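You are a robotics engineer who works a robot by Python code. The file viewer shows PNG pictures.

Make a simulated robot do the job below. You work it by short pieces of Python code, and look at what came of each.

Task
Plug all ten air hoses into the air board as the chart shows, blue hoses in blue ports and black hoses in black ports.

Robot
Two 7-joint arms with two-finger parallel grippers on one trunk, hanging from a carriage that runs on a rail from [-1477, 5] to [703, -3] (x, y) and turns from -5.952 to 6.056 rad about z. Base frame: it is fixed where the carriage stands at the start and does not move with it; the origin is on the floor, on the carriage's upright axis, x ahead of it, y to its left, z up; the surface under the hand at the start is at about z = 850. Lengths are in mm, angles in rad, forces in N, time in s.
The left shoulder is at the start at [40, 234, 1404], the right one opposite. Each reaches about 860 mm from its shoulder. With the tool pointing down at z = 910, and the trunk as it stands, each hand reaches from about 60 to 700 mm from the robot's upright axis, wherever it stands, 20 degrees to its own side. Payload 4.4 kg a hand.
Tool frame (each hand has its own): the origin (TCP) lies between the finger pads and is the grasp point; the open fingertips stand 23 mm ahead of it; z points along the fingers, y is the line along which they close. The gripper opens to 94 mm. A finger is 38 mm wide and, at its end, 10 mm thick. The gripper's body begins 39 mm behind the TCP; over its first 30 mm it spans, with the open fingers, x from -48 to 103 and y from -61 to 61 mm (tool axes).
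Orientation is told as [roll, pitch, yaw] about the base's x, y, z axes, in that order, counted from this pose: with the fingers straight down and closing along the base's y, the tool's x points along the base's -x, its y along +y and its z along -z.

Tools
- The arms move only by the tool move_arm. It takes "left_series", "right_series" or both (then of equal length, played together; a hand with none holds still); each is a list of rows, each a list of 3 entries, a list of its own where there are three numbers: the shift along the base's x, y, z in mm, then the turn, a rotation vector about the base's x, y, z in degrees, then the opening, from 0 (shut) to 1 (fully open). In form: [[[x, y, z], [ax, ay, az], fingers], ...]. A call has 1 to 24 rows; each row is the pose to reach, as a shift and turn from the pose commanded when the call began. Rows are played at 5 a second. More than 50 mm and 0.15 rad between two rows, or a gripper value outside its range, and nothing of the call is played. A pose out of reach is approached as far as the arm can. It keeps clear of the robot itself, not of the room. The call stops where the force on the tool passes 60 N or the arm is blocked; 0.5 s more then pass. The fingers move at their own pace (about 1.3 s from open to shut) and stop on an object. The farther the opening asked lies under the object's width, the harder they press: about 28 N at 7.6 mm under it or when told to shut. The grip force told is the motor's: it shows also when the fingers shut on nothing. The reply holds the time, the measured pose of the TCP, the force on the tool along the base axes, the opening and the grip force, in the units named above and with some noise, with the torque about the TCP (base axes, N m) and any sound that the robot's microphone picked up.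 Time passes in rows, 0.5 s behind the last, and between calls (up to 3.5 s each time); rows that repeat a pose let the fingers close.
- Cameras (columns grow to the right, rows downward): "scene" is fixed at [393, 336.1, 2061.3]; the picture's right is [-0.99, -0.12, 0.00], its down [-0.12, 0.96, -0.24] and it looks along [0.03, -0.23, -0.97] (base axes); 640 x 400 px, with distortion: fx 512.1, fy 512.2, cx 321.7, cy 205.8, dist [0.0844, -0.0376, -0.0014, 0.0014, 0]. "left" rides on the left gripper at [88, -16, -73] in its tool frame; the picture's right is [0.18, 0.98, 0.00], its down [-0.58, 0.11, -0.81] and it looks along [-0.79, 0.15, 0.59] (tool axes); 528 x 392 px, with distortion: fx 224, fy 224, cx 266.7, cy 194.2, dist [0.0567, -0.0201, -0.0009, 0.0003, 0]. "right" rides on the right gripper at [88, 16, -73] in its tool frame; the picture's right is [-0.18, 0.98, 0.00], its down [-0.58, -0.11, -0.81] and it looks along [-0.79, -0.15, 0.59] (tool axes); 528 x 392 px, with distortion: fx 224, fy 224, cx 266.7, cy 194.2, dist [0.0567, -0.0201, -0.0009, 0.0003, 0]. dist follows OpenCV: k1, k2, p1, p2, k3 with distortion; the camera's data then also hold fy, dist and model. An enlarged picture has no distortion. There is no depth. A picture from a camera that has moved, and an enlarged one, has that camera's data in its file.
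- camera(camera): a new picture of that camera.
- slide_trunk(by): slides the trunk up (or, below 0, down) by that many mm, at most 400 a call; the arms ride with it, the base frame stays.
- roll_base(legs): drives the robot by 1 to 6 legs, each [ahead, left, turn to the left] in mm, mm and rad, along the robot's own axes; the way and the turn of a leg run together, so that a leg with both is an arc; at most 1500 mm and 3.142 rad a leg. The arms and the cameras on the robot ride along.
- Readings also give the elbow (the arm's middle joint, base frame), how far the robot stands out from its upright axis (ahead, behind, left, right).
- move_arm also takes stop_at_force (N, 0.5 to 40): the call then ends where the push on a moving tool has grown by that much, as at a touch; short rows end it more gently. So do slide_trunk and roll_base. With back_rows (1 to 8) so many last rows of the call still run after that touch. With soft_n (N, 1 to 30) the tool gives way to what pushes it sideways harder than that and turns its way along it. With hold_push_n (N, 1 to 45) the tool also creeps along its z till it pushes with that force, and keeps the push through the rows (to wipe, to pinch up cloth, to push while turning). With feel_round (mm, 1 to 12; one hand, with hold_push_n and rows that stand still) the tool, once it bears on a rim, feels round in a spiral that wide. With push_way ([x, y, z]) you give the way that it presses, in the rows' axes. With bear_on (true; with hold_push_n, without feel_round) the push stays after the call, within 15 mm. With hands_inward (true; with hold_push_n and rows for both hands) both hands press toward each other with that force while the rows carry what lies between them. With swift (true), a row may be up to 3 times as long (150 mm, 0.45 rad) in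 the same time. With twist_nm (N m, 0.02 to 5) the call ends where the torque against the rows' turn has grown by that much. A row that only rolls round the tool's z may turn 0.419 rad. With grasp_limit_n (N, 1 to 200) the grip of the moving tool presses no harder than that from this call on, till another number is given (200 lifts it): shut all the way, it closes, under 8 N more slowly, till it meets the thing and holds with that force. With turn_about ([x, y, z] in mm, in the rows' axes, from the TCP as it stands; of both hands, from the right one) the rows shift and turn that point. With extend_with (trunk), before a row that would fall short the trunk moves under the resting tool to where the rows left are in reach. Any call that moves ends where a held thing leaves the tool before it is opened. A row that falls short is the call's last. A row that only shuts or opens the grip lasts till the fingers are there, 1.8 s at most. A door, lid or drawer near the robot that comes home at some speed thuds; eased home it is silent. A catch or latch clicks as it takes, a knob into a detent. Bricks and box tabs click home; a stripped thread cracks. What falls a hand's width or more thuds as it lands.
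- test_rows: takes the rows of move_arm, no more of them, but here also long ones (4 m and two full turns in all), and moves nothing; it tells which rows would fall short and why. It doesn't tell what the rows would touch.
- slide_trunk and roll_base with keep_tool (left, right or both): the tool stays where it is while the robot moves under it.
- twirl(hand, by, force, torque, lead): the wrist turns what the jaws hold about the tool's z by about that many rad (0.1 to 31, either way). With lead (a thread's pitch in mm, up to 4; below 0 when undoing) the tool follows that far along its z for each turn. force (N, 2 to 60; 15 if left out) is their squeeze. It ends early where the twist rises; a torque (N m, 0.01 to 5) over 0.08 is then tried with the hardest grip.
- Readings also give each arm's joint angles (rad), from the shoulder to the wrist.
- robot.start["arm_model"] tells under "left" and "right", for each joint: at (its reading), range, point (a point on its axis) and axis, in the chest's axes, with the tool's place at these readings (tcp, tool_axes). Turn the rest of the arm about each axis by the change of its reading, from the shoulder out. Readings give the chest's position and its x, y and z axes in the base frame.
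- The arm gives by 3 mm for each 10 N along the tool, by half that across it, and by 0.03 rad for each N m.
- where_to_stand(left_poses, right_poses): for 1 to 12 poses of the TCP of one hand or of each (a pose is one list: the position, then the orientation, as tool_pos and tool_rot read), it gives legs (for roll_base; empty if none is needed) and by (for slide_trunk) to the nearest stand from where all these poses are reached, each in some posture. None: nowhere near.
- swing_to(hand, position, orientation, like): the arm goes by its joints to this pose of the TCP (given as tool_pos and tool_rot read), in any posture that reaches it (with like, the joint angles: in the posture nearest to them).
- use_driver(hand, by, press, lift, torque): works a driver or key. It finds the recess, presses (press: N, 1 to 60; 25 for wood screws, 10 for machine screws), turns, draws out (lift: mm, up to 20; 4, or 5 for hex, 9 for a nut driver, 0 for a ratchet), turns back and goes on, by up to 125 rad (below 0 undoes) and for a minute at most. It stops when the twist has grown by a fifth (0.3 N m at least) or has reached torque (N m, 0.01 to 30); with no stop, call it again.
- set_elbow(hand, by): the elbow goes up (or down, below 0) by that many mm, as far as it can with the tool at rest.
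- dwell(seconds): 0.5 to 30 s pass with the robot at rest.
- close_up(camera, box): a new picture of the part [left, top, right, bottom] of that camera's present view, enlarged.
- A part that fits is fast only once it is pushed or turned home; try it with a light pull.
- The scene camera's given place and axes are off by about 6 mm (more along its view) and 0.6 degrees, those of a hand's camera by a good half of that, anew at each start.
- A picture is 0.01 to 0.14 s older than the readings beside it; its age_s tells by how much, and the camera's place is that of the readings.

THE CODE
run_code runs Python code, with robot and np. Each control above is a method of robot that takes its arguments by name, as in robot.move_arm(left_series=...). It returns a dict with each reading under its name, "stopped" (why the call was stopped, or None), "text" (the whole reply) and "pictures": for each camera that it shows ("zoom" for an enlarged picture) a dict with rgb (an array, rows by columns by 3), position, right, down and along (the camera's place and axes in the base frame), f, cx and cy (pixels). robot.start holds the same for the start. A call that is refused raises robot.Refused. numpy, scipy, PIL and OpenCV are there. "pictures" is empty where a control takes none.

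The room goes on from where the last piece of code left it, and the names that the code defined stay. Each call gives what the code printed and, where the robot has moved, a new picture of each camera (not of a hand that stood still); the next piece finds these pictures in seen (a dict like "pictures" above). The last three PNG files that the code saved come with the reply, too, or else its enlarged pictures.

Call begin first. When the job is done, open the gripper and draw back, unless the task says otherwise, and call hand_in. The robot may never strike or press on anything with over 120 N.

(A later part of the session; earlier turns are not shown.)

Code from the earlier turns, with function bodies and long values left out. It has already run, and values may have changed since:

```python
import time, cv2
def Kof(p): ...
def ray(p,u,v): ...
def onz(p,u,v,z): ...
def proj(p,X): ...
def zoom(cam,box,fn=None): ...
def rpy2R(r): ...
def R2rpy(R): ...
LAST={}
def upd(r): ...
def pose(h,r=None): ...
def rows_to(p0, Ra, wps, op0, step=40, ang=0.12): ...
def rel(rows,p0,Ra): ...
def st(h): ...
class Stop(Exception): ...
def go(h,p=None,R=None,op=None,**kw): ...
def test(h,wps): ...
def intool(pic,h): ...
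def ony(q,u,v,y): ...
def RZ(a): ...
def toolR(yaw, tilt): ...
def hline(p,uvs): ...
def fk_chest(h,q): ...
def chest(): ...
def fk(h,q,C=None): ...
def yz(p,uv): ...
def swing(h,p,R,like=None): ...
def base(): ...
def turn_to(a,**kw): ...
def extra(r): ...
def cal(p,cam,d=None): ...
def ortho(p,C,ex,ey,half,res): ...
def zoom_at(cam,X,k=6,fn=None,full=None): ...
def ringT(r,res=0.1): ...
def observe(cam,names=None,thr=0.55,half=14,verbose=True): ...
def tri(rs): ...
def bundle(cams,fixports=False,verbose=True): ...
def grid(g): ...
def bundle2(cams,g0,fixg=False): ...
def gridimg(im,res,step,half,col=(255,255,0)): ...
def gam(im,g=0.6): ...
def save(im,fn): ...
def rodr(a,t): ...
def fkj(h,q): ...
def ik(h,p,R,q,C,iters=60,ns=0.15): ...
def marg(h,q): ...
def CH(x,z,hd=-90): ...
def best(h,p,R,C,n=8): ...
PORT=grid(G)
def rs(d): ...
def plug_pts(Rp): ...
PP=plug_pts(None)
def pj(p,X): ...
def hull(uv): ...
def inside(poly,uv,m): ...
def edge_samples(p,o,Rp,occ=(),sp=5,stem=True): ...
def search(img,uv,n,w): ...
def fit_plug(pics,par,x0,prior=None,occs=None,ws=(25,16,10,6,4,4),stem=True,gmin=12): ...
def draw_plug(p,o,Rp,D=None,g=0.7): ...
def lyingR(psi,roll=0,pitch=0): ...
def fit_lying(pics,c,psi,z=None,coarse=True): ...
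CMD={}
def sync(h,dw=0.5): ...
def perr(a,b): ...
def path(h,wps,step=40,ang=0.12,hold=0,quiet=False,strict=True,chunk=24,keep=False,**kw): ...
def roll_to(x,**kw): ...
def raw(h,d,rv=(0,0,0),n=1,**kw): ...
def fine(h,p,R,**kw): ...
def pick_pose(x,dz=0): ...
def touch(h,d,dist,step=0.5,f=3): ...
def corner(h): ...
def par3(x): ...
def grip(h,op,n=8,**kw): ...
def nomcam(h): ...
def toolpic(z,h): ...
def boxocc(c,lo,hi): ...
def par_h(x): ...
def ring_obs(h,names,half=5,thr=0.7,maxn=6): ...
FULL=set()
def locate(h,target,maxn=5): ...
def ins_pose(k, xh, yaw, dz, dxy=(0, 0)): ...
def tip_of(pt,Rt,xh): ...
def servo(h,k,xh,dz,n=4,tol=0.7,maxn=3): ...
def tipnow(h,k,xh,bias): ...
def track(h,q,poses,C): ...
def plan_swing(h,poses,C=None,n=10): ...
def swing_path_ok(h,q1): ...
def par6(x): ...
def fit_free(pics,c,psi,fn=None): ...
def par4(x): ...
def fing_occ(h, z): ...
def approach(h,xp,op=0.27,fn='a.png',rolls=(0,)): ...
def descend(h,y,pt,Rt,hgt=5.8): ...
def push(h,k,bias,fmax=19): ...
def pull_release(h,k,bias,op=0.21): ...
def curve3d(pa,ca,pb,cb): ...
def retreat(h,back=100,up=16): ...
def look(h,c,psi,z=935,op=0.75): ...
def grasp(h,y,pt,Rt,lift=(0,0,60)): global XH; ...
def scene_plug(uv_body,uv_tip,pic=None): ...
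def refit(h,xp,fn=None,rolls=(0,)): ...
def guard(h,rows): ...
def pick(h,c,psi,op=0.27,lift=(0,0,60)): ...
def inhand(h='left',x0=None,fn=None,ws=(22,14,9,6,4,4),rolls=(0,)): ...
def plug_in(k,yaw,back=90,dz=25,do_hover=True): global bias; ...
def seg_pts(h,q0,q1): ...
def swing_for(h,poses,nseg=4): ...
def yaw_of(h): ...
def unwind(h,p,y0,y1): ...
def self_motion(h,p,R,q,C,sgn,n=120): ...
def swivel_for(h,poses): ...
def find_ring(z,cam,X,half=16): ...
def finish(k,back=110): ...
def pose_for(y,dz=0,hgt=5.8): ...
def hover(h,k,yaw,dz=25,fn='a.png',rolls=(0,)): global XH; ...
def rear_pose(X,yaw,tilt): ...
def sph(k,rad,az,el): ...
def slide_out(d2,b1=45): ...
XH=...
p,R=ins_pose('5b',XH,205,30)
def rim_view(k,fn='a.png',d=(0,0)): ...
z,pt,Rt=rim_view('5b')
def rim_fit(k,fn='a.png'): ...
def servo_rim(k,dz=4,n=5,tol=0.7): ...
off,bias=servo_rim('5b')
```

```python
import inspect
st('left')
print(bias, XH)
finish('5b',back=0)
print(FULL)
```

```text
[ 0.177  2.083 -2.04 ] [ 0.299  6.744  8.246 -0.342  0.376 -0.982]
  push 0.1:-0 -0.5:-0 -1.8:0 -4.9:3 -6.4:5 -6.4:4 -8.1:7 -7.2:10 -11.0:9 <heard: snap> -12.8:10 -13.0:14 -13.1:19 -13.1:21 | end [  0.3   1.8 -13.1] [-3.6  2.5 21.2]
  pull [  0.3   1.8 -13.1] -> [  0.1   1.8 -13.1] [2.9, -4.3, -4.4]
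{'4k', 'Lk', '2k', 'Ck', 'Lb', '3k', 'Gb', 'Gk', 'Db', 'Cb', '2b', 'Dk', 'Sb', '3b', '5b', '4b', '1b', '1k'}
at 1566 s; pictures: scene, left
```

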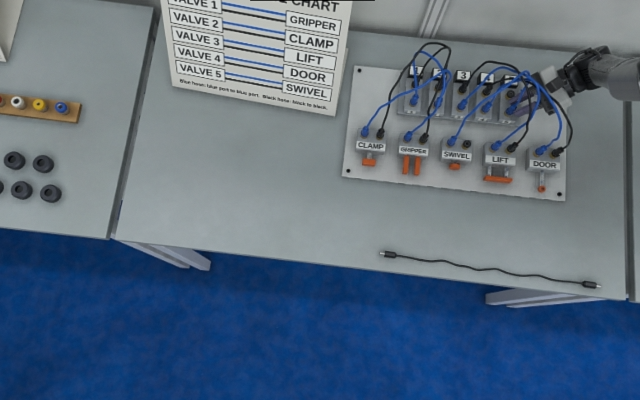

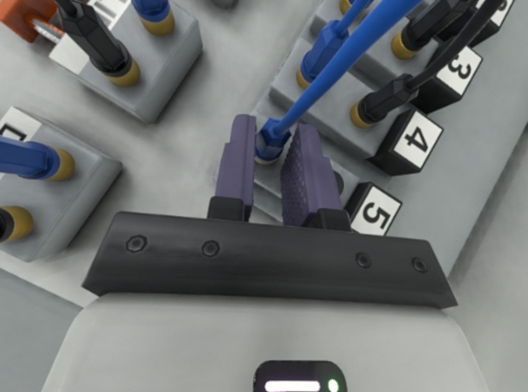

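```python
slide_out((-120,-35),60)
```

```text
left p=[-208.4 -295.   942.3] r=[-0.013  0.961 -2.711] F=[-0.8, -0.6, -0.8] T=[0.02, 0.0, 0.01] op=19.6 gf=0.1 elb=[-218.2, -157.1, 1273.6] q=[0.276, 0.304, -0.986, 0.848, 0.106, -1.702, -0.405]
at 1576 s; pictures: scene, left
```

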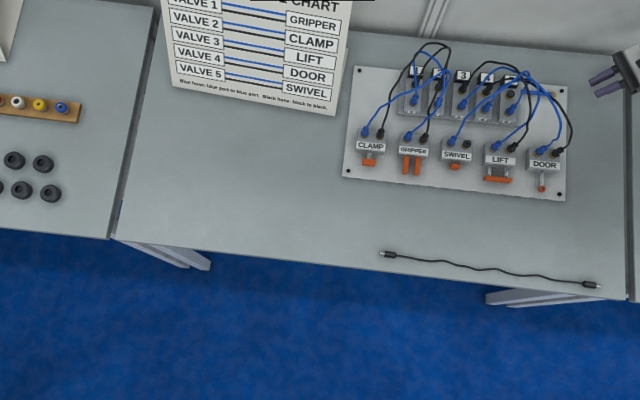

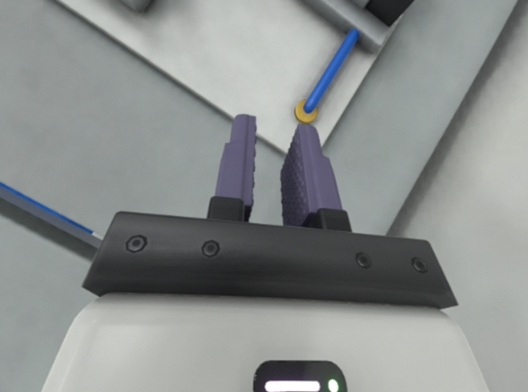

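```python
path('left',[((-240,-260,1000),toolR(185,-50),None),((-280,-110,1050),toolR(183,-20),0.75),((-220,60,1020),toolR(180,0),None)],step=25,ang=0.1,chunk=8,hold=1)
print(st('left'))
z=zoom('scene',[340,30,600,200],'a.png')
z=zoom('scene',[365,215,625,310],'b.png')
```

```text
left p=[-221.1   61.4 1021.4] r=[0.    0.002 3.142] F=[-0.9, 0.3, -0.4] T=[0.02, 0.0, -0.01] op=70.5 gf=0.1 elb=[-5.2, 56.3, 1428.0] q=[-0.522, 1.026, -1.187, 1.911, -0.253, -0.833, -0.019]
at 1581 s; pictures: scene, left, a.png, b.png
```

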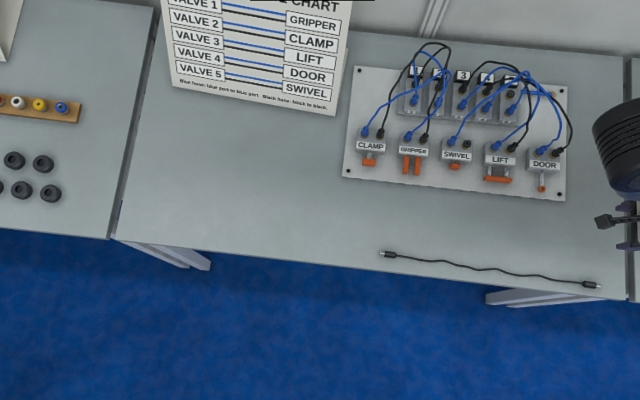

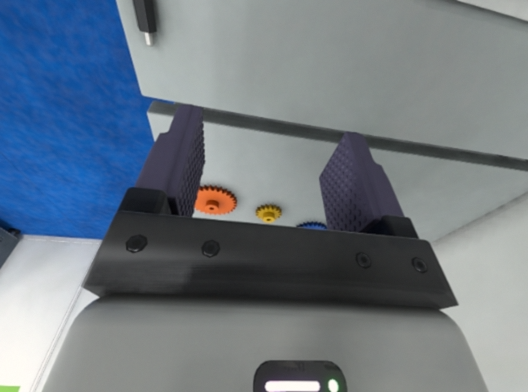

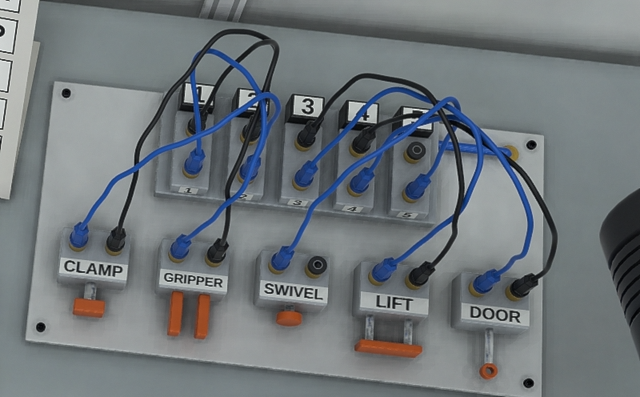

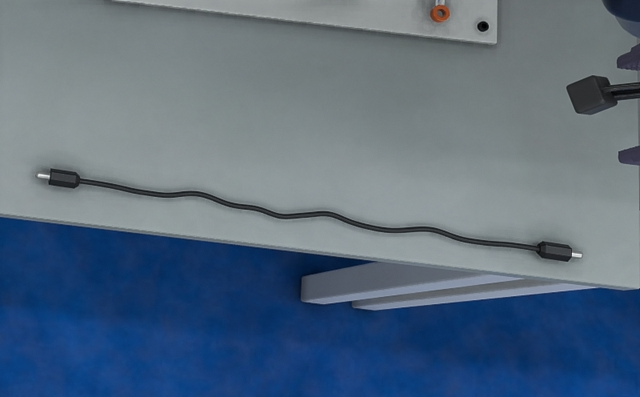

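```python
go('left',(-200,70,1030),toolR(180,0),step=25,hold=1)
roll_to(-250); sync('left'); print(st('left'))
print(test('left',[((200,70,1000),toolR(240,0),None),((200,70,1000),toolR(330,0),None)]))
```

```text
roll [-252.1      1.7     -1.582] 
left p=[  87.    69.  1031.1] r=[-0.002  0.002  3.14 ] F=[-0.6, 0.0, -0.1] T=[0.01, -0.02, -0.01] op=70.5 gf=0.1 elb=[297.0, 52.5, 1441.5] q=[-0.56, 1.073, -1.176, 1.92, -0.288, -0.799, 0.024]
every row is in reach
at 1585 s; pictures: scene, right, left
```

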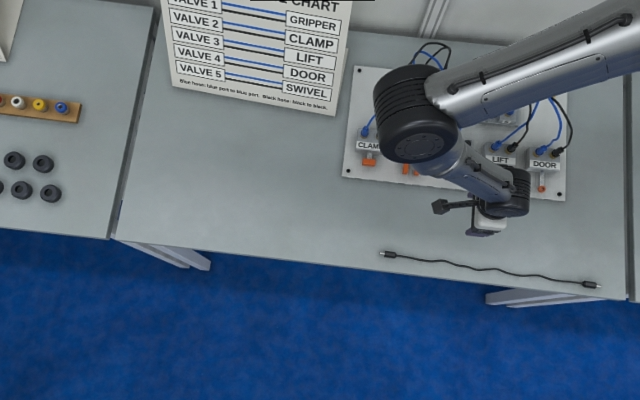

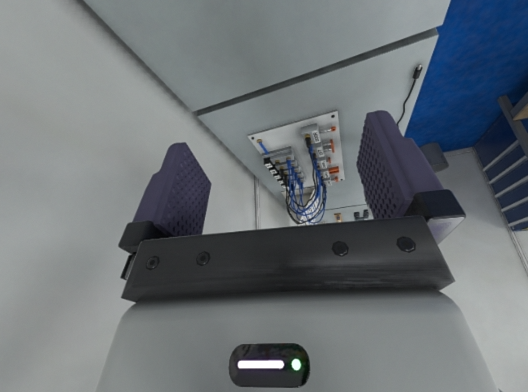

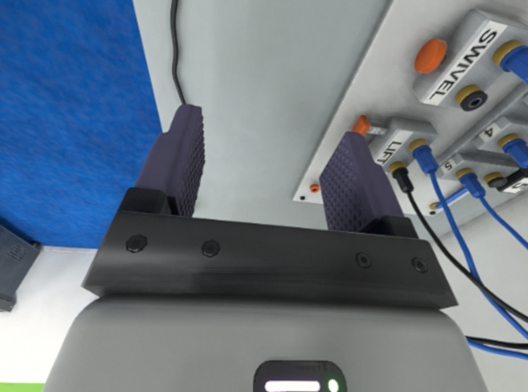

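```python
unwind('left',(200,70,1000),180,330)
seq=[(np.array([237,149,935.]),toolR(2,0)),(np.array([237,149,865.]),toolR(2,35)),(np.array([225,149,925.]),toolR(2,35)),(np.array([220,60,1000.]),toolR(5,10)),(np.array([170,40,1030.]),toolR(35,-15)),(np.array([110,10,1020.]),toolR(65,-40)),(np.array([86,-60,980.]),toolR(85,-55)),(np.array([84,-120,925.]),toolR(85,-55))]
swivel_for('left',seq)
print(track('left',np.array(LAST['left_joint angles']),seq,chest()))
```

```text
left p=[200.   69.1 999.8] r=[-0.001  0.    -0.527] F=[0.8, 0.4, 0.5] T=[0.01, 0.01, 0.0] op=70.5 gf=0.1 elb=[257.7, 160.0, 1470.4] q=[-1.058, 0.853, -0.286, 1.658, 0.267, -0.429, 1.695]
  swivel 0.09 -> 0.14 0
(np.float64(0.09392), array([-0.553, -0.115,  0.576,  1.19 ,  1.955, -0.689,  0.884]), np.float64(113.41592762629782))
at 1592 s; pictures: scene, left
```

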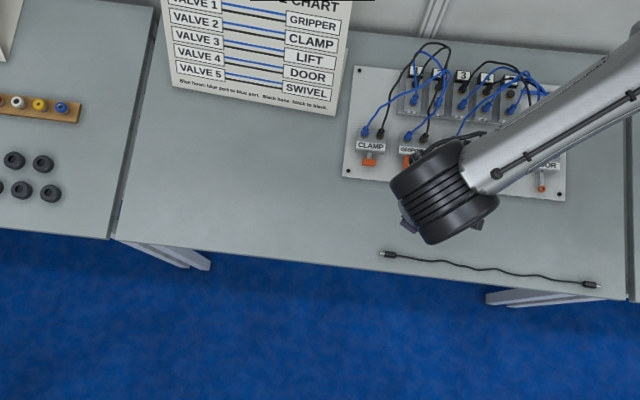

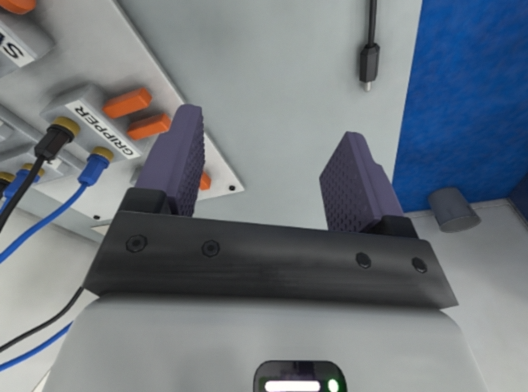

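```python
q=np.array(LAST['left_joint angles']); C=chest()
for i in range(1,len(seq)+1):
    m,q2,ey=track('left',q,seq[:i],C); print(i,round(m,2),q2,round(ey))
print([j['range'] for j in robot.start['arm_model']['left']['joints']] if 'joints' in robot.start['arm_model']['left'] else robot.start['arm_model']['left'].keys())
print(test('left',[(p,R,None) for p,R in seq[:3]]))
print(C)
```

```text
1 0.09 [-0.917  0.734 -0.403  1.205  0.549 -0.121  1.887] 161
2 0.09 [-0.462 -0.085  1.103  0.792 -0.985  0.024  1.636] 113
3 0.09 [-0.795 -0.062  0.593  1.21  -0.677 -0.305  1.816] 113
4 0.09 [-1.043  0.347  0.25   1.675  0.34  -0.718  1.568] 113
5 0.09 [-1.025  0.16   0.492  1.746  0.978 -0.925  1.411] 113
6 0.09 [-0.913 -0.108  0.642  1.629  1.483 -0.914  1.232] 113
7 0.09 [-0.731 -0.199  0.64   1.427  1.876 -0.765  0.999] 113
8 0.09 [-0.553 -0.115  0.576  1.19   1.955 -0.689  0.884] 113
dict_keys(['at', 'range', 'point', 'axis', 'slides', 'tcp', 'tool_axes'])
every row is in reach
(array([-252.8,    0.8, 1620.2]), array([[-0.01,  1.  ,  0.  ],
       [-1.  , -0.01,  0.  ],
       [ 0.  ,  0.  ,  1.  ]]))
at 1592 s; pictures: scene
```

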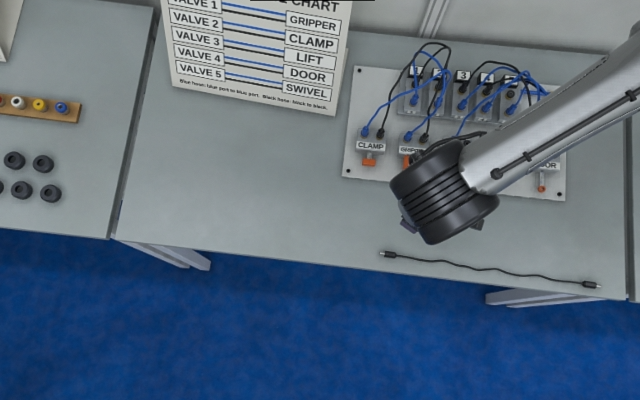

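```python
print(np.round(robot.start['arm_model']['left']['range'],2))
pick('left',[237,149],2)
```

```text
[[-1.15  2.97]
 [-0.4   2.57]
 [-2.57  2.57]
 [ 0.03  2.51]
 [-2.86  2.86]
 [-2.01  2.01]
 [-3.    3.  ]]
  look [240.5 150.9  -2.2] {'n': 74, 'tot': 89, 'inl': 0.797752808988764}
  refit [240.5 150.4 856.5  -2.1  -0. ] {'n': 76, 'tot': 76, 'inl': 0.8289473684210527}
  shift [  0.   -0.8 -16. ] [-0.1 -0.1  0.3]
   [229.4 151.5 852.1] [-0.6, 0.8, -0.5]
  grip 14.8 27.9
  inhand [ 0.33  4.89  7.3   0.32  0.51 -0.28] {'n': 47, 'tot': 47, 'inl': 1.0}
left p=[219.3 151.3 942. ] r=[ 0.004 -0.609 -0.033] F=[-0.4, 0.1, -0.9] T=[-0.02, 0.02, 0.01] op=14.8 gf=28.0 elb=[-29.0, 222.3, 1350.4] q=[-0.848, -0.084, 0.583, 1.292, -0.642, -0.29, 1.737]
at 1606 s; pictures: scene, left, a.png
```

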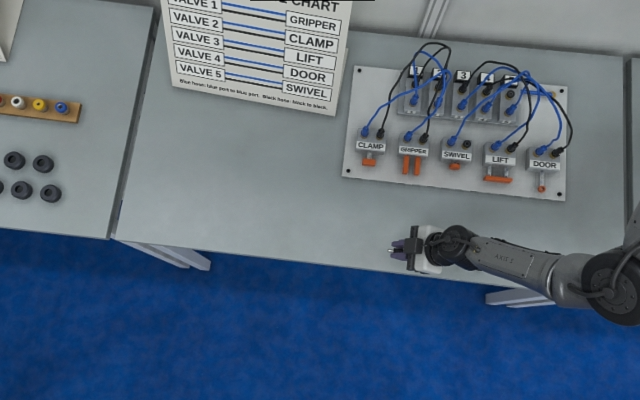

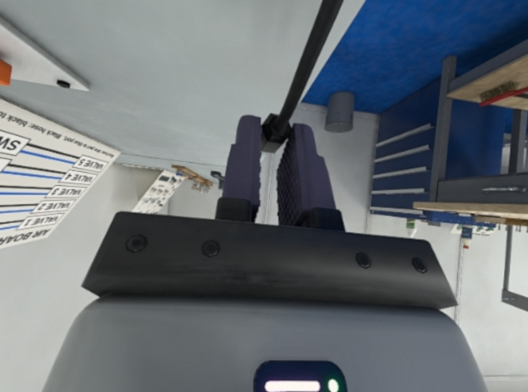

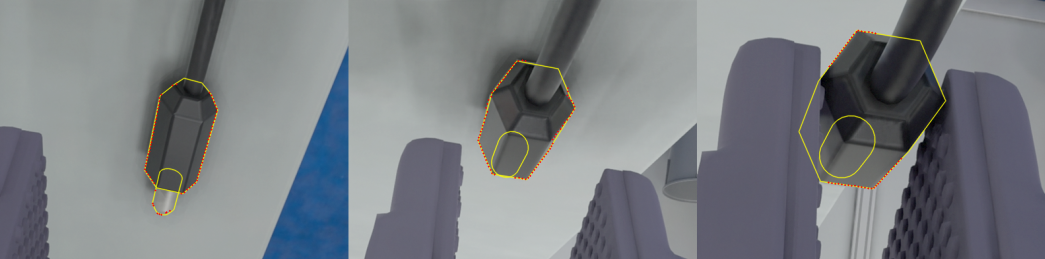

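```python
wps=[((212,70,985),toolR(-5,15),None),((180,25,1025),toolR(10,-15),None)]
print(test('left',wps))
path('left',wps,step=15,ang=0.08,chunk=8,hold=1); print(st('left'))
roll_to(-280,keep_tool='left'); sync('left'); print(st('left'))
```

```text
every row is in reach
left p=[ 178.3   26.2 1025.7] r=[0.003 0.263 0.176] F=[0.3, 0.7, -0.8] T=[0.01, 0.02, 0.0] op=14.8 gf=27.9 elb=[229.4, 195.8, 1468.7] q=[-1.103, 0.723, 0.01, 1.719, 1.066, -0.555, 1.51]
  roll [-283.1      1.      -1.585] 
left p=[ 178.8   24.2 1026. ] r=[0.003 0.263 0.176] F=[0.5, -0.2, 0.0] T=[-0.02, -0.01, 0.0] op=14.8 gf=27.8 elb=[214.7, 181.2, 1474.1] q=[-1.103, 0.778, 0.014, 1.656, 1.215, -0.525, 1.401]
at 1612 s; pictures: scene, right, left
```

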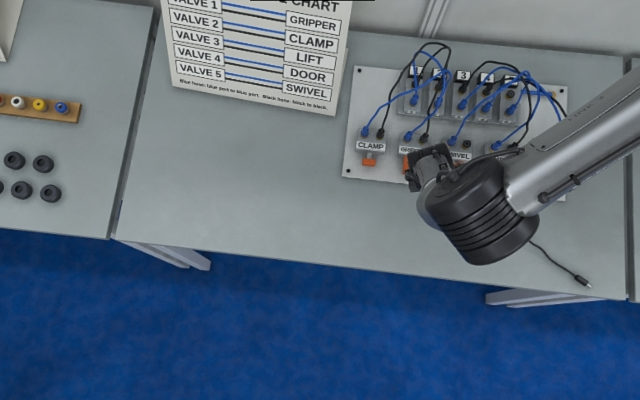

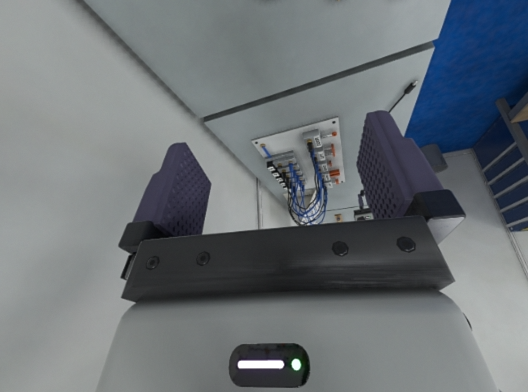

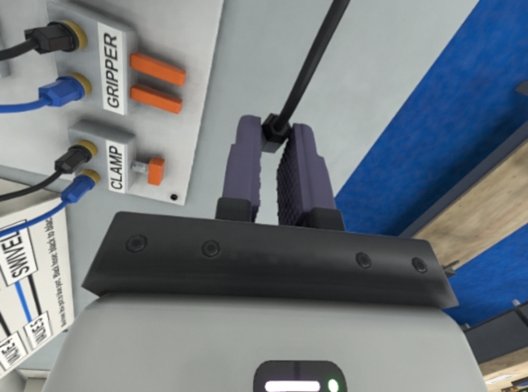

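```python
wps=[((145,-15,1030),toolR(35,-35),None),((110,-50,1010),toolR(62,-50),None),((88,-80,980),toolR(80,-55),None)]
print(test('left',wps)); print(track('left',np.array(LAST['left_joint angles']),[(np.array(p,float),R) for p,R,_ in wps]+[ins_pose('Sk',XH,80,0)],chest()))
path('left',wps,step=15,ang=0.08,chunk=8,hold=1); print(st('left'))
zoom_at('right',[0,0,980],2.5,'a.png');
```

```text
every row is in reach
(np.float64(0.048920000000000075), array([-0.575, -0.033,  0.585,  1.176,  1.928, -0.771,  0.917]), np.float64(139.8608066043723))
left p=[ 88.7 -81.7 977.2] r=[-0.001  0.96   1.391] F=[0.3, 1.0, -0.1] T=[0.01, -0.03, -0.01] op=14.8 gf=28.6 elb=[-6.5, 199.1, 1336.2] q=[-0.78, 0.075, 0.372, 1.379, 2.189, -0.613, 0.906]
at 1618 s; pictures: scene, left, a.png
```

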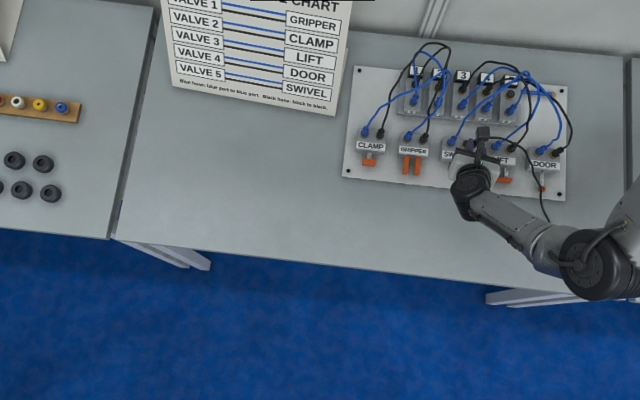

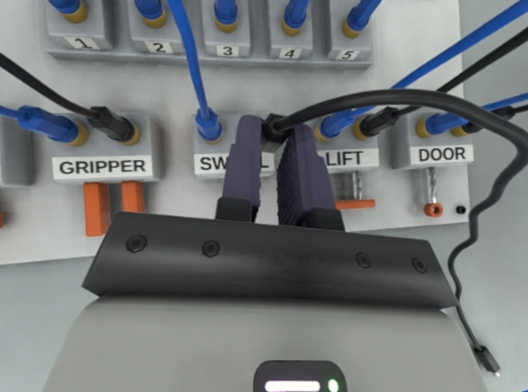

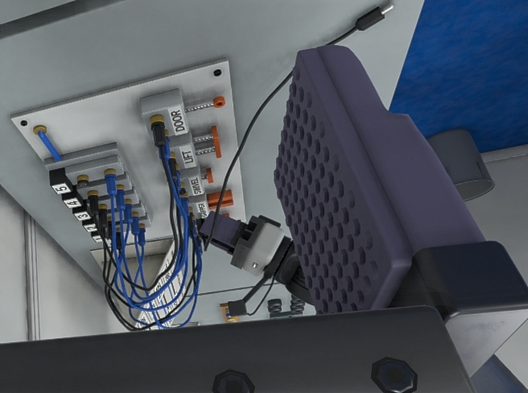

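```python
hover('left','Sk',82,dz=25)
print(st('left'))
zoom_at('left',PORT['Sk'],4,'b.png');
```

```text
inhand [ 0.14  5.1   7.04 -0.29 -0.08  0.74] {'n': 47, 'tot': 47, 'inl': 0.9148936170212766}
left p=[  87.2 -106.4  958.2] r=[-0.003  0.965  1.433] F=[0.3, -0.5, -0.7] T=[-0.01, 0.02, 0.02] op=14.8 gf=27.5 elb=[-9.9, 175.2, 1316.3] q=[-0.695, 0.063, 0.377, 1.302, 2.185, -0.592, 0.892]
at 1619 s; pictures: scene, left, a.png, b.png
```

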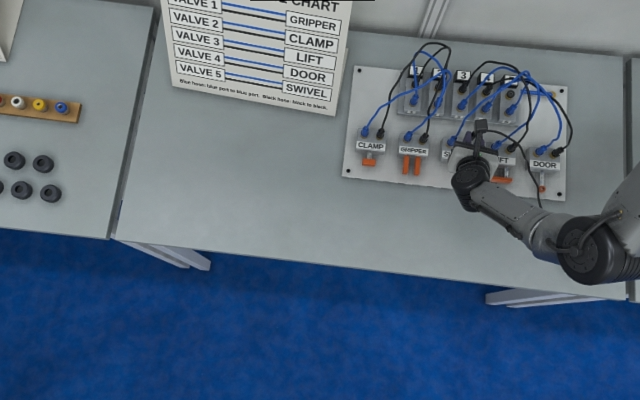

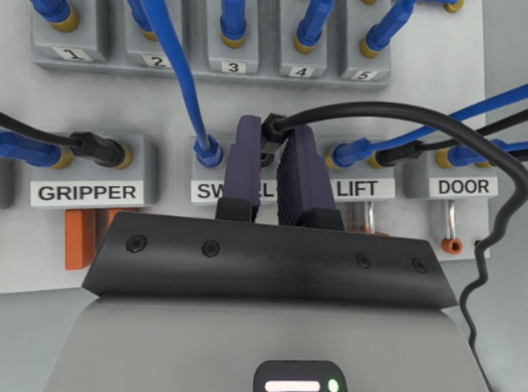

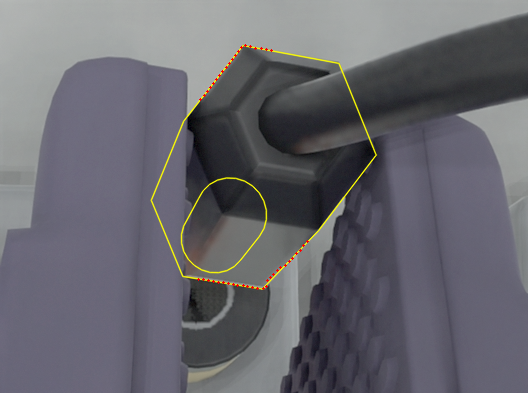

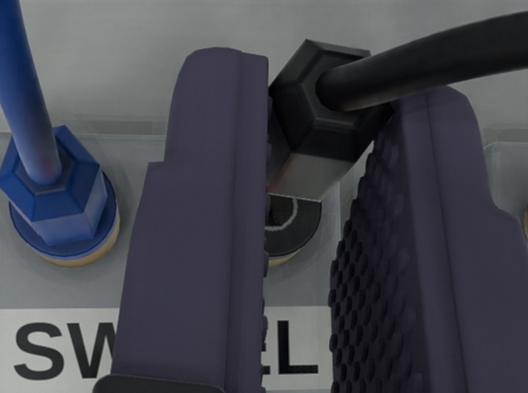

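```python
tp,sc=rim_fit('Sk','b.png')
p,R=CMD['left']; e=PORT['Sk']+[0,0,9]-tp
if sc>150 and np.linalg.norm(e[:2])<4:
    go('left',p+e,R,step=6,hold=2)
    off,bias=servo_rim('Sk'); print(off,bias)
```

```text
rim d [-1.05  1.95] score 1212 25 tip off [ 1.49 -0.92 23.53]
  rim d [1.2 2.1] score 629 13 tip off [-0.73 -0.47  9.26]
  rim d [-0.6   1.05] score 621 13 tip off [ 0.71 -0.21  6.  ]
  rim d [0.45 2.1 ] score 532 11 tip off [-0.48 -0.25  5.05]
[-0.485 -0.252  5.049] [ 0.656 -2.304 -1.872]
at 1622 s; pictures: scene, left, b.png, a.png
```

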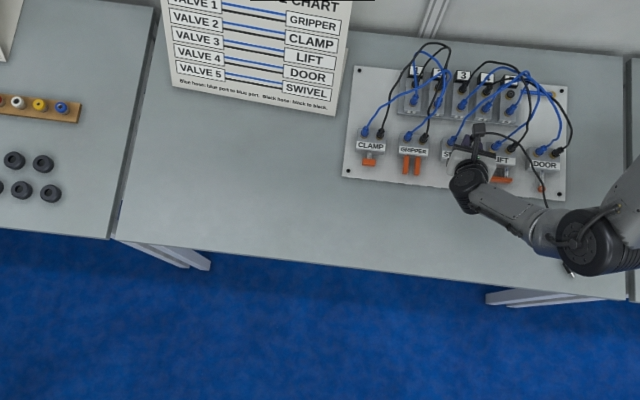

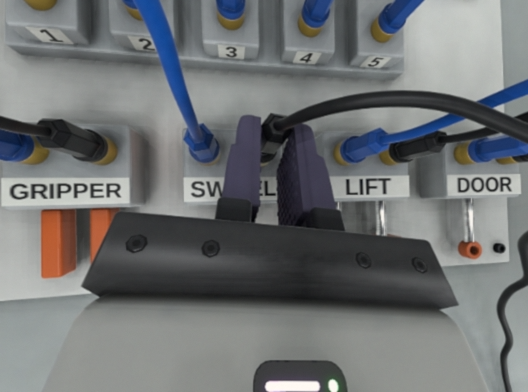

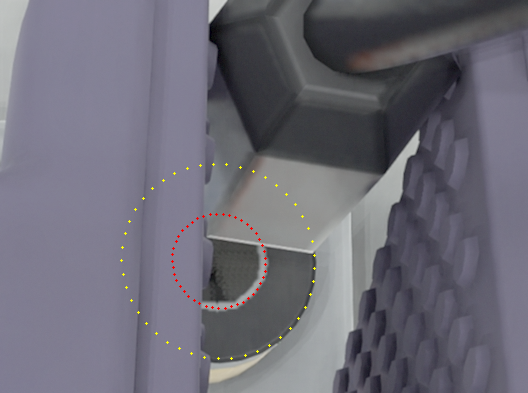

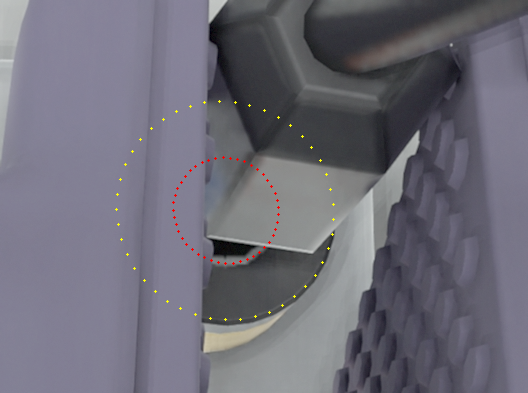

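```python
finish('Sk',back=90); print(st('left'))
```

```text
push -0.2:-0 -1.8:1 -2.3:2 -4.9:2 -5.6:3 -7.3:8 -8.5:10 -9.0:12 -9.4:11 <heard: snap> -12.3:10 -13.4:14 -13.5:18 -13.5:21 | end [  0.3  -2.2 -13.5] [-0.8  0.4 21.3]
  pull [  0.3  -2.2 -13.5] -> [  1.9   0.1 -12.2] [3.6, 0.8, -4.6]
left p=[ 98.  -17.6 937.9] r=[-0.006  0.965  1.431] F=[-0.6, 0.8, -0.2] T=[0.02, 0.02, -0.02] op=19.8 gf=0.0 elb=[-19.4, 183.5, 1317.9] q=[-0.709, 0.035, 0.499, 1.07, 2.286, -0.834, 0.679]
at 1645 s; pictures: scene, left
```

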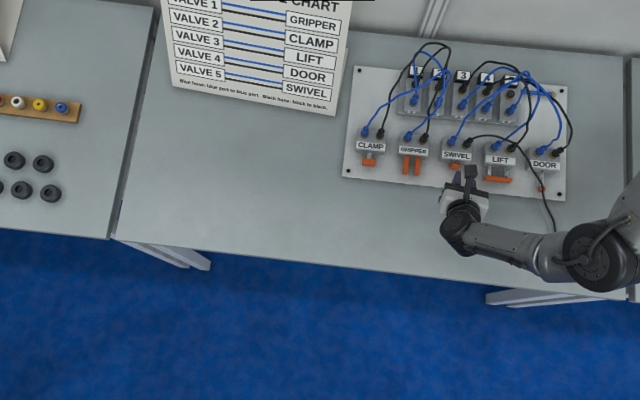

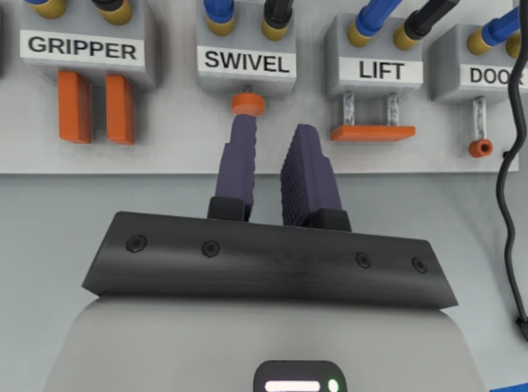

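```python
wps=[((130,30,1000),toolR(75,-35),0.75),((170,70,1060),toolR(40,0),None)]
print(test('left',wps))
path('left',wps,step=25,ang=0.1,chunk=8,hold=1); print(st('left'))
zoom('scene',[440,120,640,310],'a.png');
```

```text
every row is in reach
left p=[ 169.5   69.8 1058.9] r=[0.001 0.001 0.697] F=[-0.2, 0.3, 0.4] T=[-0.03, 0.02, 0.05] op=70.8 gf=0.2 elb=[306.5, 29.3, 1515.2] q=[-0.731, 1.292, -1.021, 1.855, 2.744, 0.527, 0.908]
at 1649 s; pictures: scene, left, a.png
```

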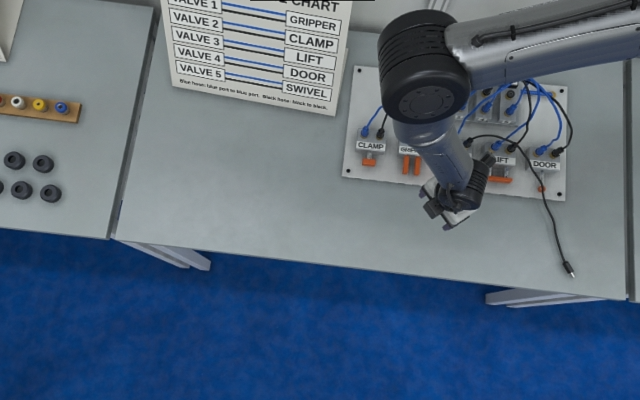

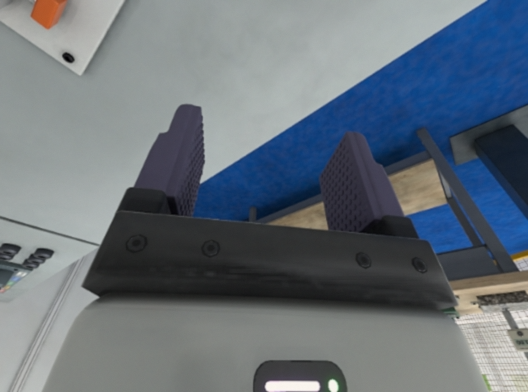

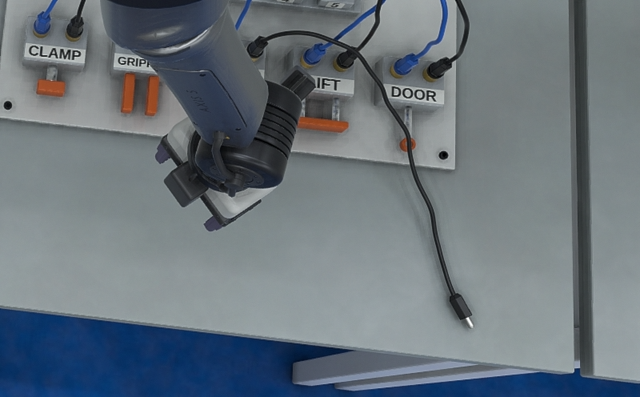

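```python
c,psi=scene_plug((568,268),(573.2,277),seen['scene']); print(c,psi)
unwind('left',(130,90,1050),40,-150)
roll_to(-500); sync('left'); print(st('left'))
```

```text
[-173.987  132.954] 120.75601501135047
left p=[ 129.1   89.9 1050.1] r=[ 0.     0.003 -2.622] F=[0.3, -0.4, -0.4] T=[-0.02, -0.01, 0.01] op=70.8 gf=0.0 elb=[293.5, -16.5, 1471.0] q=[-0.119, 1.23, -1.812, 1.873, 2.616, 0.735, -2.121]
  roll [-503.9    -0.5    -1.58] 
left p=[ -92.3   93.2 1048.9] r=[ 0.     0.003 -2.62 ] F=[-0.5, 0.7, -0.8] T=[-0.03, -0.01, 0.02] op=70.8 gf=0.0 elb=[72.9, -19.3, 1469.8] q=[-0.119, 1.23, -1.81, 1.871, 2.618, 0.735, -2.121]
at 1660 s; pictures: scene, right, left
```

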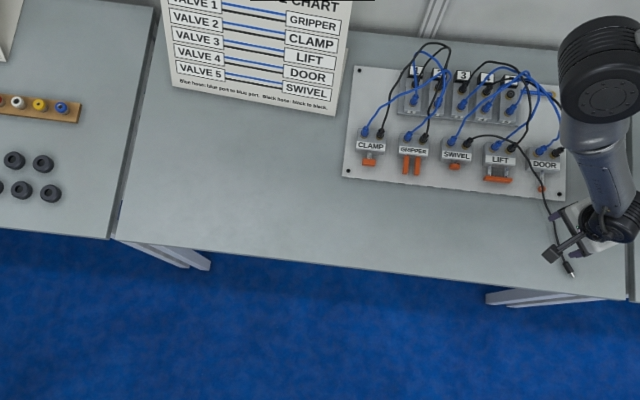

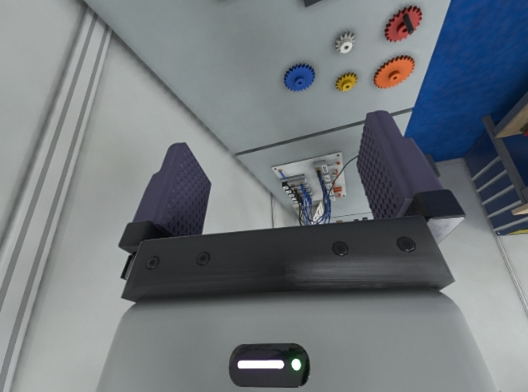

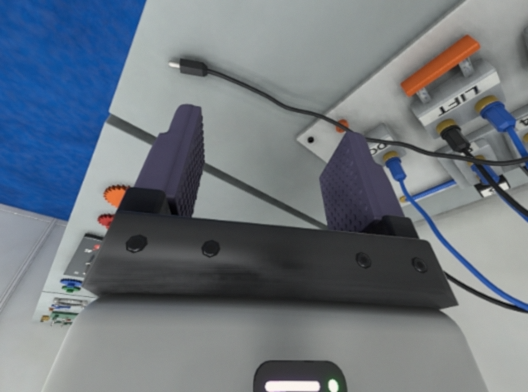

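```python
q=np.array(LAST['left_joint angles']); C=chest()
q0=q.copy(); q0[5]=0.0
p1,R1,pts=fk('left',q0,C); print('q6=0 pose',p1.round(),R1[:,2].round(2),pts.round())
qf=q.copy(); qf[4]-=np.pi; qf[5]*=-1; qf[6]+=np.pi
for s in np.linspace(0,1,7):
    pp,RR,_=fk('left',q+(qf-q)*s,C); print(round(s,2),pp.round(),(pp+RR@[88,-16,-73]).round())
seq=[(np.array([-170,130,1000.]),toolR(150,0)),(np.array([-174,133,935.]),toolR(121,0)),(np.array([-170,125,882.]),toolR(121,35)),(np.array([-165,115,945.]),toolR(121,35))]
for i in range(1,5): print(track('left',qf,seq[:i],C))
```

```text
q6=0 pose [-188.  143. 1091.] [-0.59  0.32 -0.74] [[-343.  -40. 1623.]
 [-270.  -41. 1623.]
 [-165.  -37. 1586.]
 [  73.  -18. 1471.]
 [  37.   20. 1376.]
 [ -93.   91. 1211.]
 [-125.  108. 1170.]]
0.0 [ -92.   91. 1049.] [ -24.  149. 1123.]
0.17 [-152.   80. 1061.] [ -68.  147. 1101.]
0.33 [-189.  104. 1081.] [ -93.  163. 1108.]
0.5 [-188.  143. 1091.] [ -84.  181. 1124.]
0.67 [-156.  164. 1081.] [ -56.  184. 1135.]
0.83 [-116.  147. 1061.] [ -32.  172. 1136.]
1.0 [ -93.   91. 1049.] [ -25.  149. 1123.]
(np.float64(0.6422699999999999), array([-0.228,  0.985, -1.748,  1.734, -0.509, -0.848, -0.057]), np.float64(-18.11367963653722))
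(np.float64(0.6422699999999999), array([-0.228,  0.841, -1.718,  1.468, -0.52 , -0.725, -0.514]), np.float64(-18.11367963653722))
(np.float64(0.13454870935298713), array([ 0.242,  0.598, -2.431,  1.085,  0.442,  0.091, -0.845]), np.float64(-96.52237165465591))
(np.float64(0.13454870935298713), array([ 0.338,  0.788, -2.388,  1.424,  0.421, -0.08 , -0.944]), np.float64(-114.18852939732055))
at 1660 s; pictures: none, as the robot has not moved
```

```python
p,R=pose('left'); swing('left',p,R,qf); CMD.clear(); sync('left'); print(st('left'))
assert abs(LAST['left_joint angles'][4]-qf[4])<0.5
unwind('left',(-165,125,1010),210,125)
swivel_for('left',seq[1:])
```

```text
left p=[ -92.5   93.7 1049.7] r=[-0.001  0.003 -2.622] F=[0.3, -0.3, -0.4] T=[-0.01, 0.01, 0.01] op=70.8 gf=0.1 elb=[73.9, -7.8, 1472.8] q=[-0.176, 1.232, -1.742, 1.869, -0.517, -0.723, 0.993]
left p=[-163.6  124.1 1008.9] r=[0.002 0.002 2.178] F=[-0.8, -0.5, 0.1] T=[0.03, 0.0, -0.02] op=70.8 gf=0.1 elb=[20.3, -37.7, 1383.6] q=[0.058, 0.956, -2.138, 1.773, -0.506, -0.942, -0.297]
  swivel 0.15 -> 0.2 0
at 1669 s; pictures: scene, left
```

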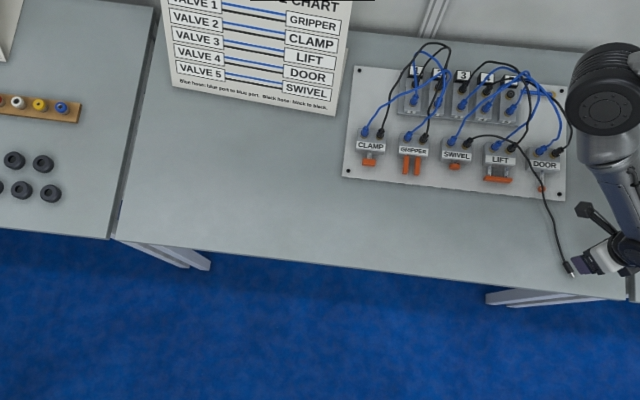

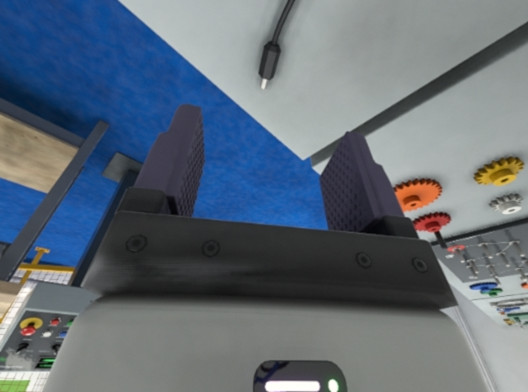

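```python
print(test('left',[(p,R,None) for p,R in seq[1:]]))
pick('left',c,psi)
```

```text
every row is in reach
  look [-174.1  132.6  121.1] {'n': 83, 'tot': 93, 'inl': 0.7526881720430108}
  refit [-174.   132.6  857.8  121.2   -0.5] {'n': 76, 'tot': 76, 'inl': 0.868421052631579}
  shift [ -0.1  -0.8 -17.8] [-0.   0.2 -0.1]
   [-165.9  120.8  850. ] [1.1, -0.6, 3.1]
  grip 14.7 27.9
  inhand [0.1  7.08 9.38 0.7  0.24 0.38] {'n': 40, 'tot': 40, 'inl': 0.9}
left p=[-164.   113.8  940.4] r=[ 0.004 -0.613  2.116] F=[0.5, -0.2, -0.1] T=[0.01, -0.02, -0.01] op=14.7 gf=28.6 elb=[-27.1, -121.8, 1349.0] q=[0.365, 0.757, -2.447, 1.401, -0.072, -0.052, -0.407]
at 1682 s; pictures: scene, left, a.png
```

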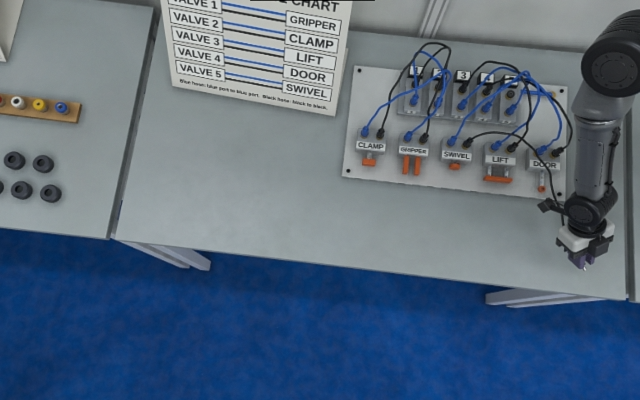

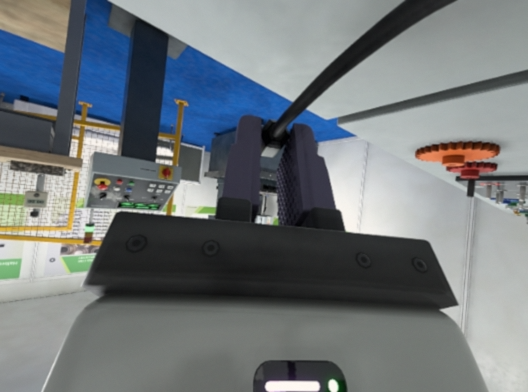

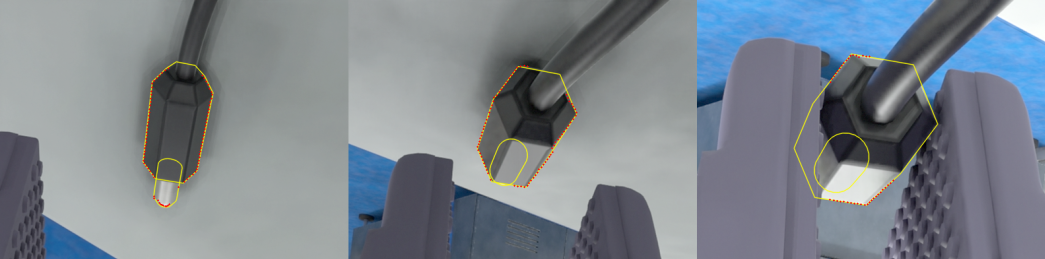

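```python
W=[((-150,70,1010),130,10),((-130,10,1110),145,-20),((-110,-70,1170),162,-40),((-100,-170,1185),183,-50),((-95,-260,1150),195,-55),((-90,-295,1070),193,-55),((-80,-285,1000),186,-55)]
PS=[rear_pose(*w) for w in W]+[ins_pose('5k',XH,183,25),ins_pose('5k',XH,183,-13)]
q=np.array(LAST['left_joint angles']); C=chest()
for i in range(1,len(PS)+1):
    m,q2,ey=track('left',q,PS[:i],C); print(i,PS[i-1][0].round(),round(m,2),q2,round(ey))
print(test('left',[(p,R,None) for p,R in PS]))
path('left',[(p,R,None) for p,R in PS[:2]],step=15,ang=0.08,chunk=8,hold=1); print(st('left'))
zoom_at('right',[0,-150,1020],2.5,'a.png'); zoom('scene',[420,20,640,220],'b.png');
```

```text
1 [-160.   82. 1026.] 0.12 [ 0.035  1.109 -1.911  1.877 -0.249 -0.667 -0.541] -122
2 [-148.   23. 1116.] 0.12 [-0.237  1.189 -1.602  2.205 -0.455 -1.362 -0.377] -122
3 [-132.  -63. 1168.] 0.12 [-0.215  1.145 -1.356  2.344 -0.275 -1.841 -0.371] -122
4 [-122. -171. 1179.] -1 [ 0.013  1.019 -1.124  2.234  0.132 -2.007 -0.347] -122
5 [-116. -266. 1142.] -1 [ 0.013  1.019 -1.124  2.234  0.132 -2.007 -0.347] -122
6 [-111. -300. 1062.] -1 [ 0.013  1.019 -1.124  2.234  0.132 -2.007 -0.347] -122
7 [-102. -287.  992.] -1 [ 0.013  1.019 -1.124  2.234  0.132 -2.007 -0.347] -122
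8 [ -35. -271.  961.] -1 [ 0.013  1.019 -1.124  2.234  0.132 -2.007 -0.347] -122
9 [ -35. -271.  923.] -1 [ 0.013  1.019 -1.124  2.234  0.132 -2.007 -0.347] -122
every row is in reach
left p=[-146.    22.  1116.9] r=[-0.001  0.352  2.531] F=[-0.4, -0.1, 0.0] T=[0.02, 0.0, -0.02] op=14.7 gf=27.8 elb=[60.8, -47.6, 1447.7] q=[0.08, 1.166, -1.977, 2.203, -0.428, -1.419, -0.246]
at 1686 s; pictures: scene, left, a.png, b.png
```

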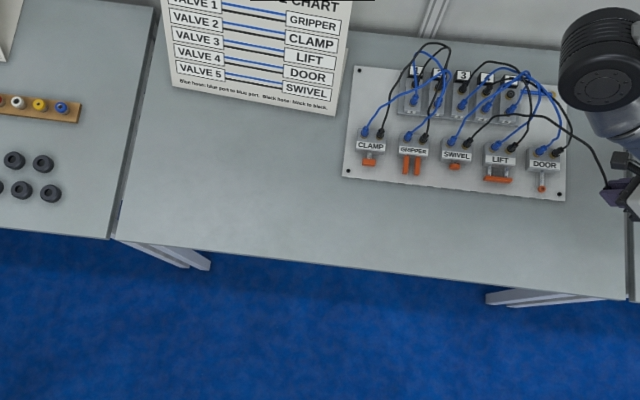

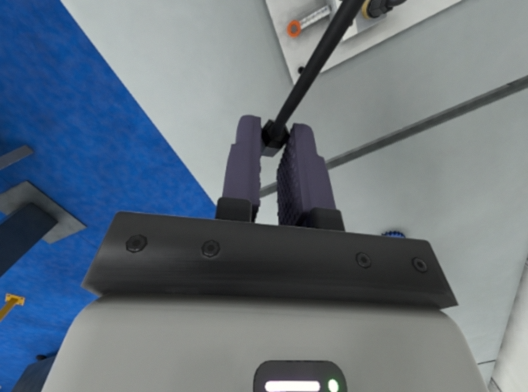

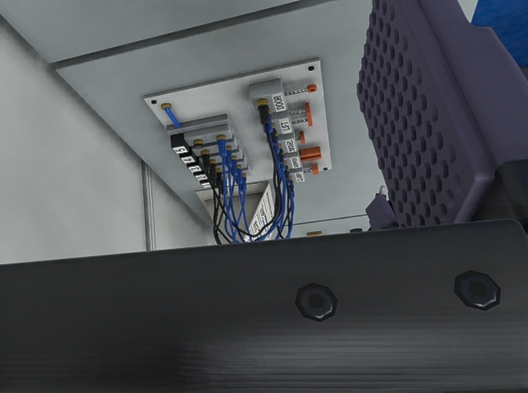

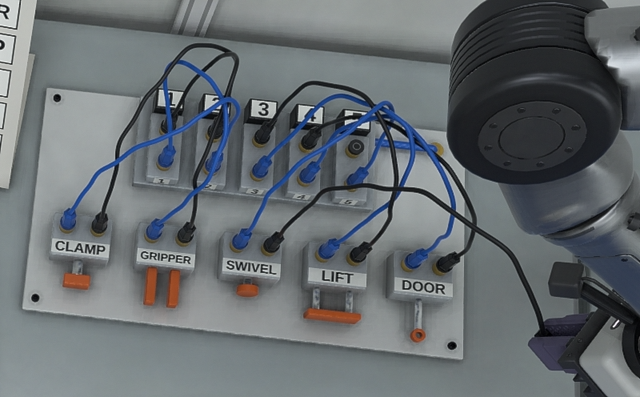

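```python
roll_to(-560,keep_tool='left'); sync('left'); print(st('left'))
W=[((-110,-70,1175),162,-33),((-100,-170,1190),180,-40),((-95,-260,1150),192,-47),((-90,-295,1070),192,-55),((-80,-285,1000),186,-55)]
PS=[rear_pose(*w) for w in W]+[ins_pose('5k',XH,183,25),ins_pose('5k',XH,183,-13)]
q=np.array(LAST['left_joint angles']); C=chest()
for i in range(1,len(PS)+1):
    m,q2,ey=track('left',q,PS[:i],C); print(i,PS[i-1][0].round(),round(m,2),q2,round(ey))
print(test('left',[(p,R,None) for p,R in PS]))
path('left',[(p,R,None) for p,R in PS[:1]],step=15,ang=0.08,chunk=8,hold=1); print(st('left'))
zoom_at('right',[0,-150,1020],2.5,'a.png'); zoom('scene',[420,20,640,220],'b.png');
```

```text
roll [-561.7      2.1     -1.584] 
left p=[-145.4   22.9 1116.8] r=[-0.001  0.352  2.531] F=[-0.5, 0.5, 0.1] T=[-0.02, 0.05, 0.02] op=14.7 gf=28.0 elb=[25.9, -43.5, 1493.3] q=[0.087, 1.297, -1.976, 2.15, -0.475, -1.244, -0.201]
1 [-132.  -63. 1176.] 0.16 [ 0.056  1.378 -1.652  2.354 -0.176 -1.535 -0.227] -46
2 [-123. -170. 1188.] 0.16 [ 0.236  1.299 -1.392  2.285  0.285 -1.728 -0.256] -79
3 [-117. -265. 1146.] 0.16 [ 0.437  1.077 -1.368  1.926  0.487 -1.83  -0.286] -135
4 [-111. -299. 1062.] 0.16 [ 0.51   0.848 -1.509  1.505  0.442 -1.758 -0.308] -176
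5 [-102. -287.  992.] 0.16 [ 0.45   0.736 -1.569  1.254  0.338 -1.561 -0.327] -176
6 [ -35. -271.  961.] 0.16 [ 0.392  0.749 -1.562  1.065  0.28  -1.329 -0.374] -176
7 [ -35. -271.  923.] 0.16 [ 0.357  0.613 -1.526  0.799  0.256 -1.201 -0.403] -176
every row is in reach
left p=[-131.4  -61.4 1176.9] r=[-0.004  0.575  2.827] F=[-0.1, 0.4, -1.2] T=[0.01, 0.05, -0.02] op=14.7 gf=27.5 elb=[36.4, -55.2, 1523.2] q=[0.199, 1.379, -1.81, 2.356, -0.169, -1.538, -0.195]
at 1691 s; pictures: scene, right, left, a.png, b.png
```

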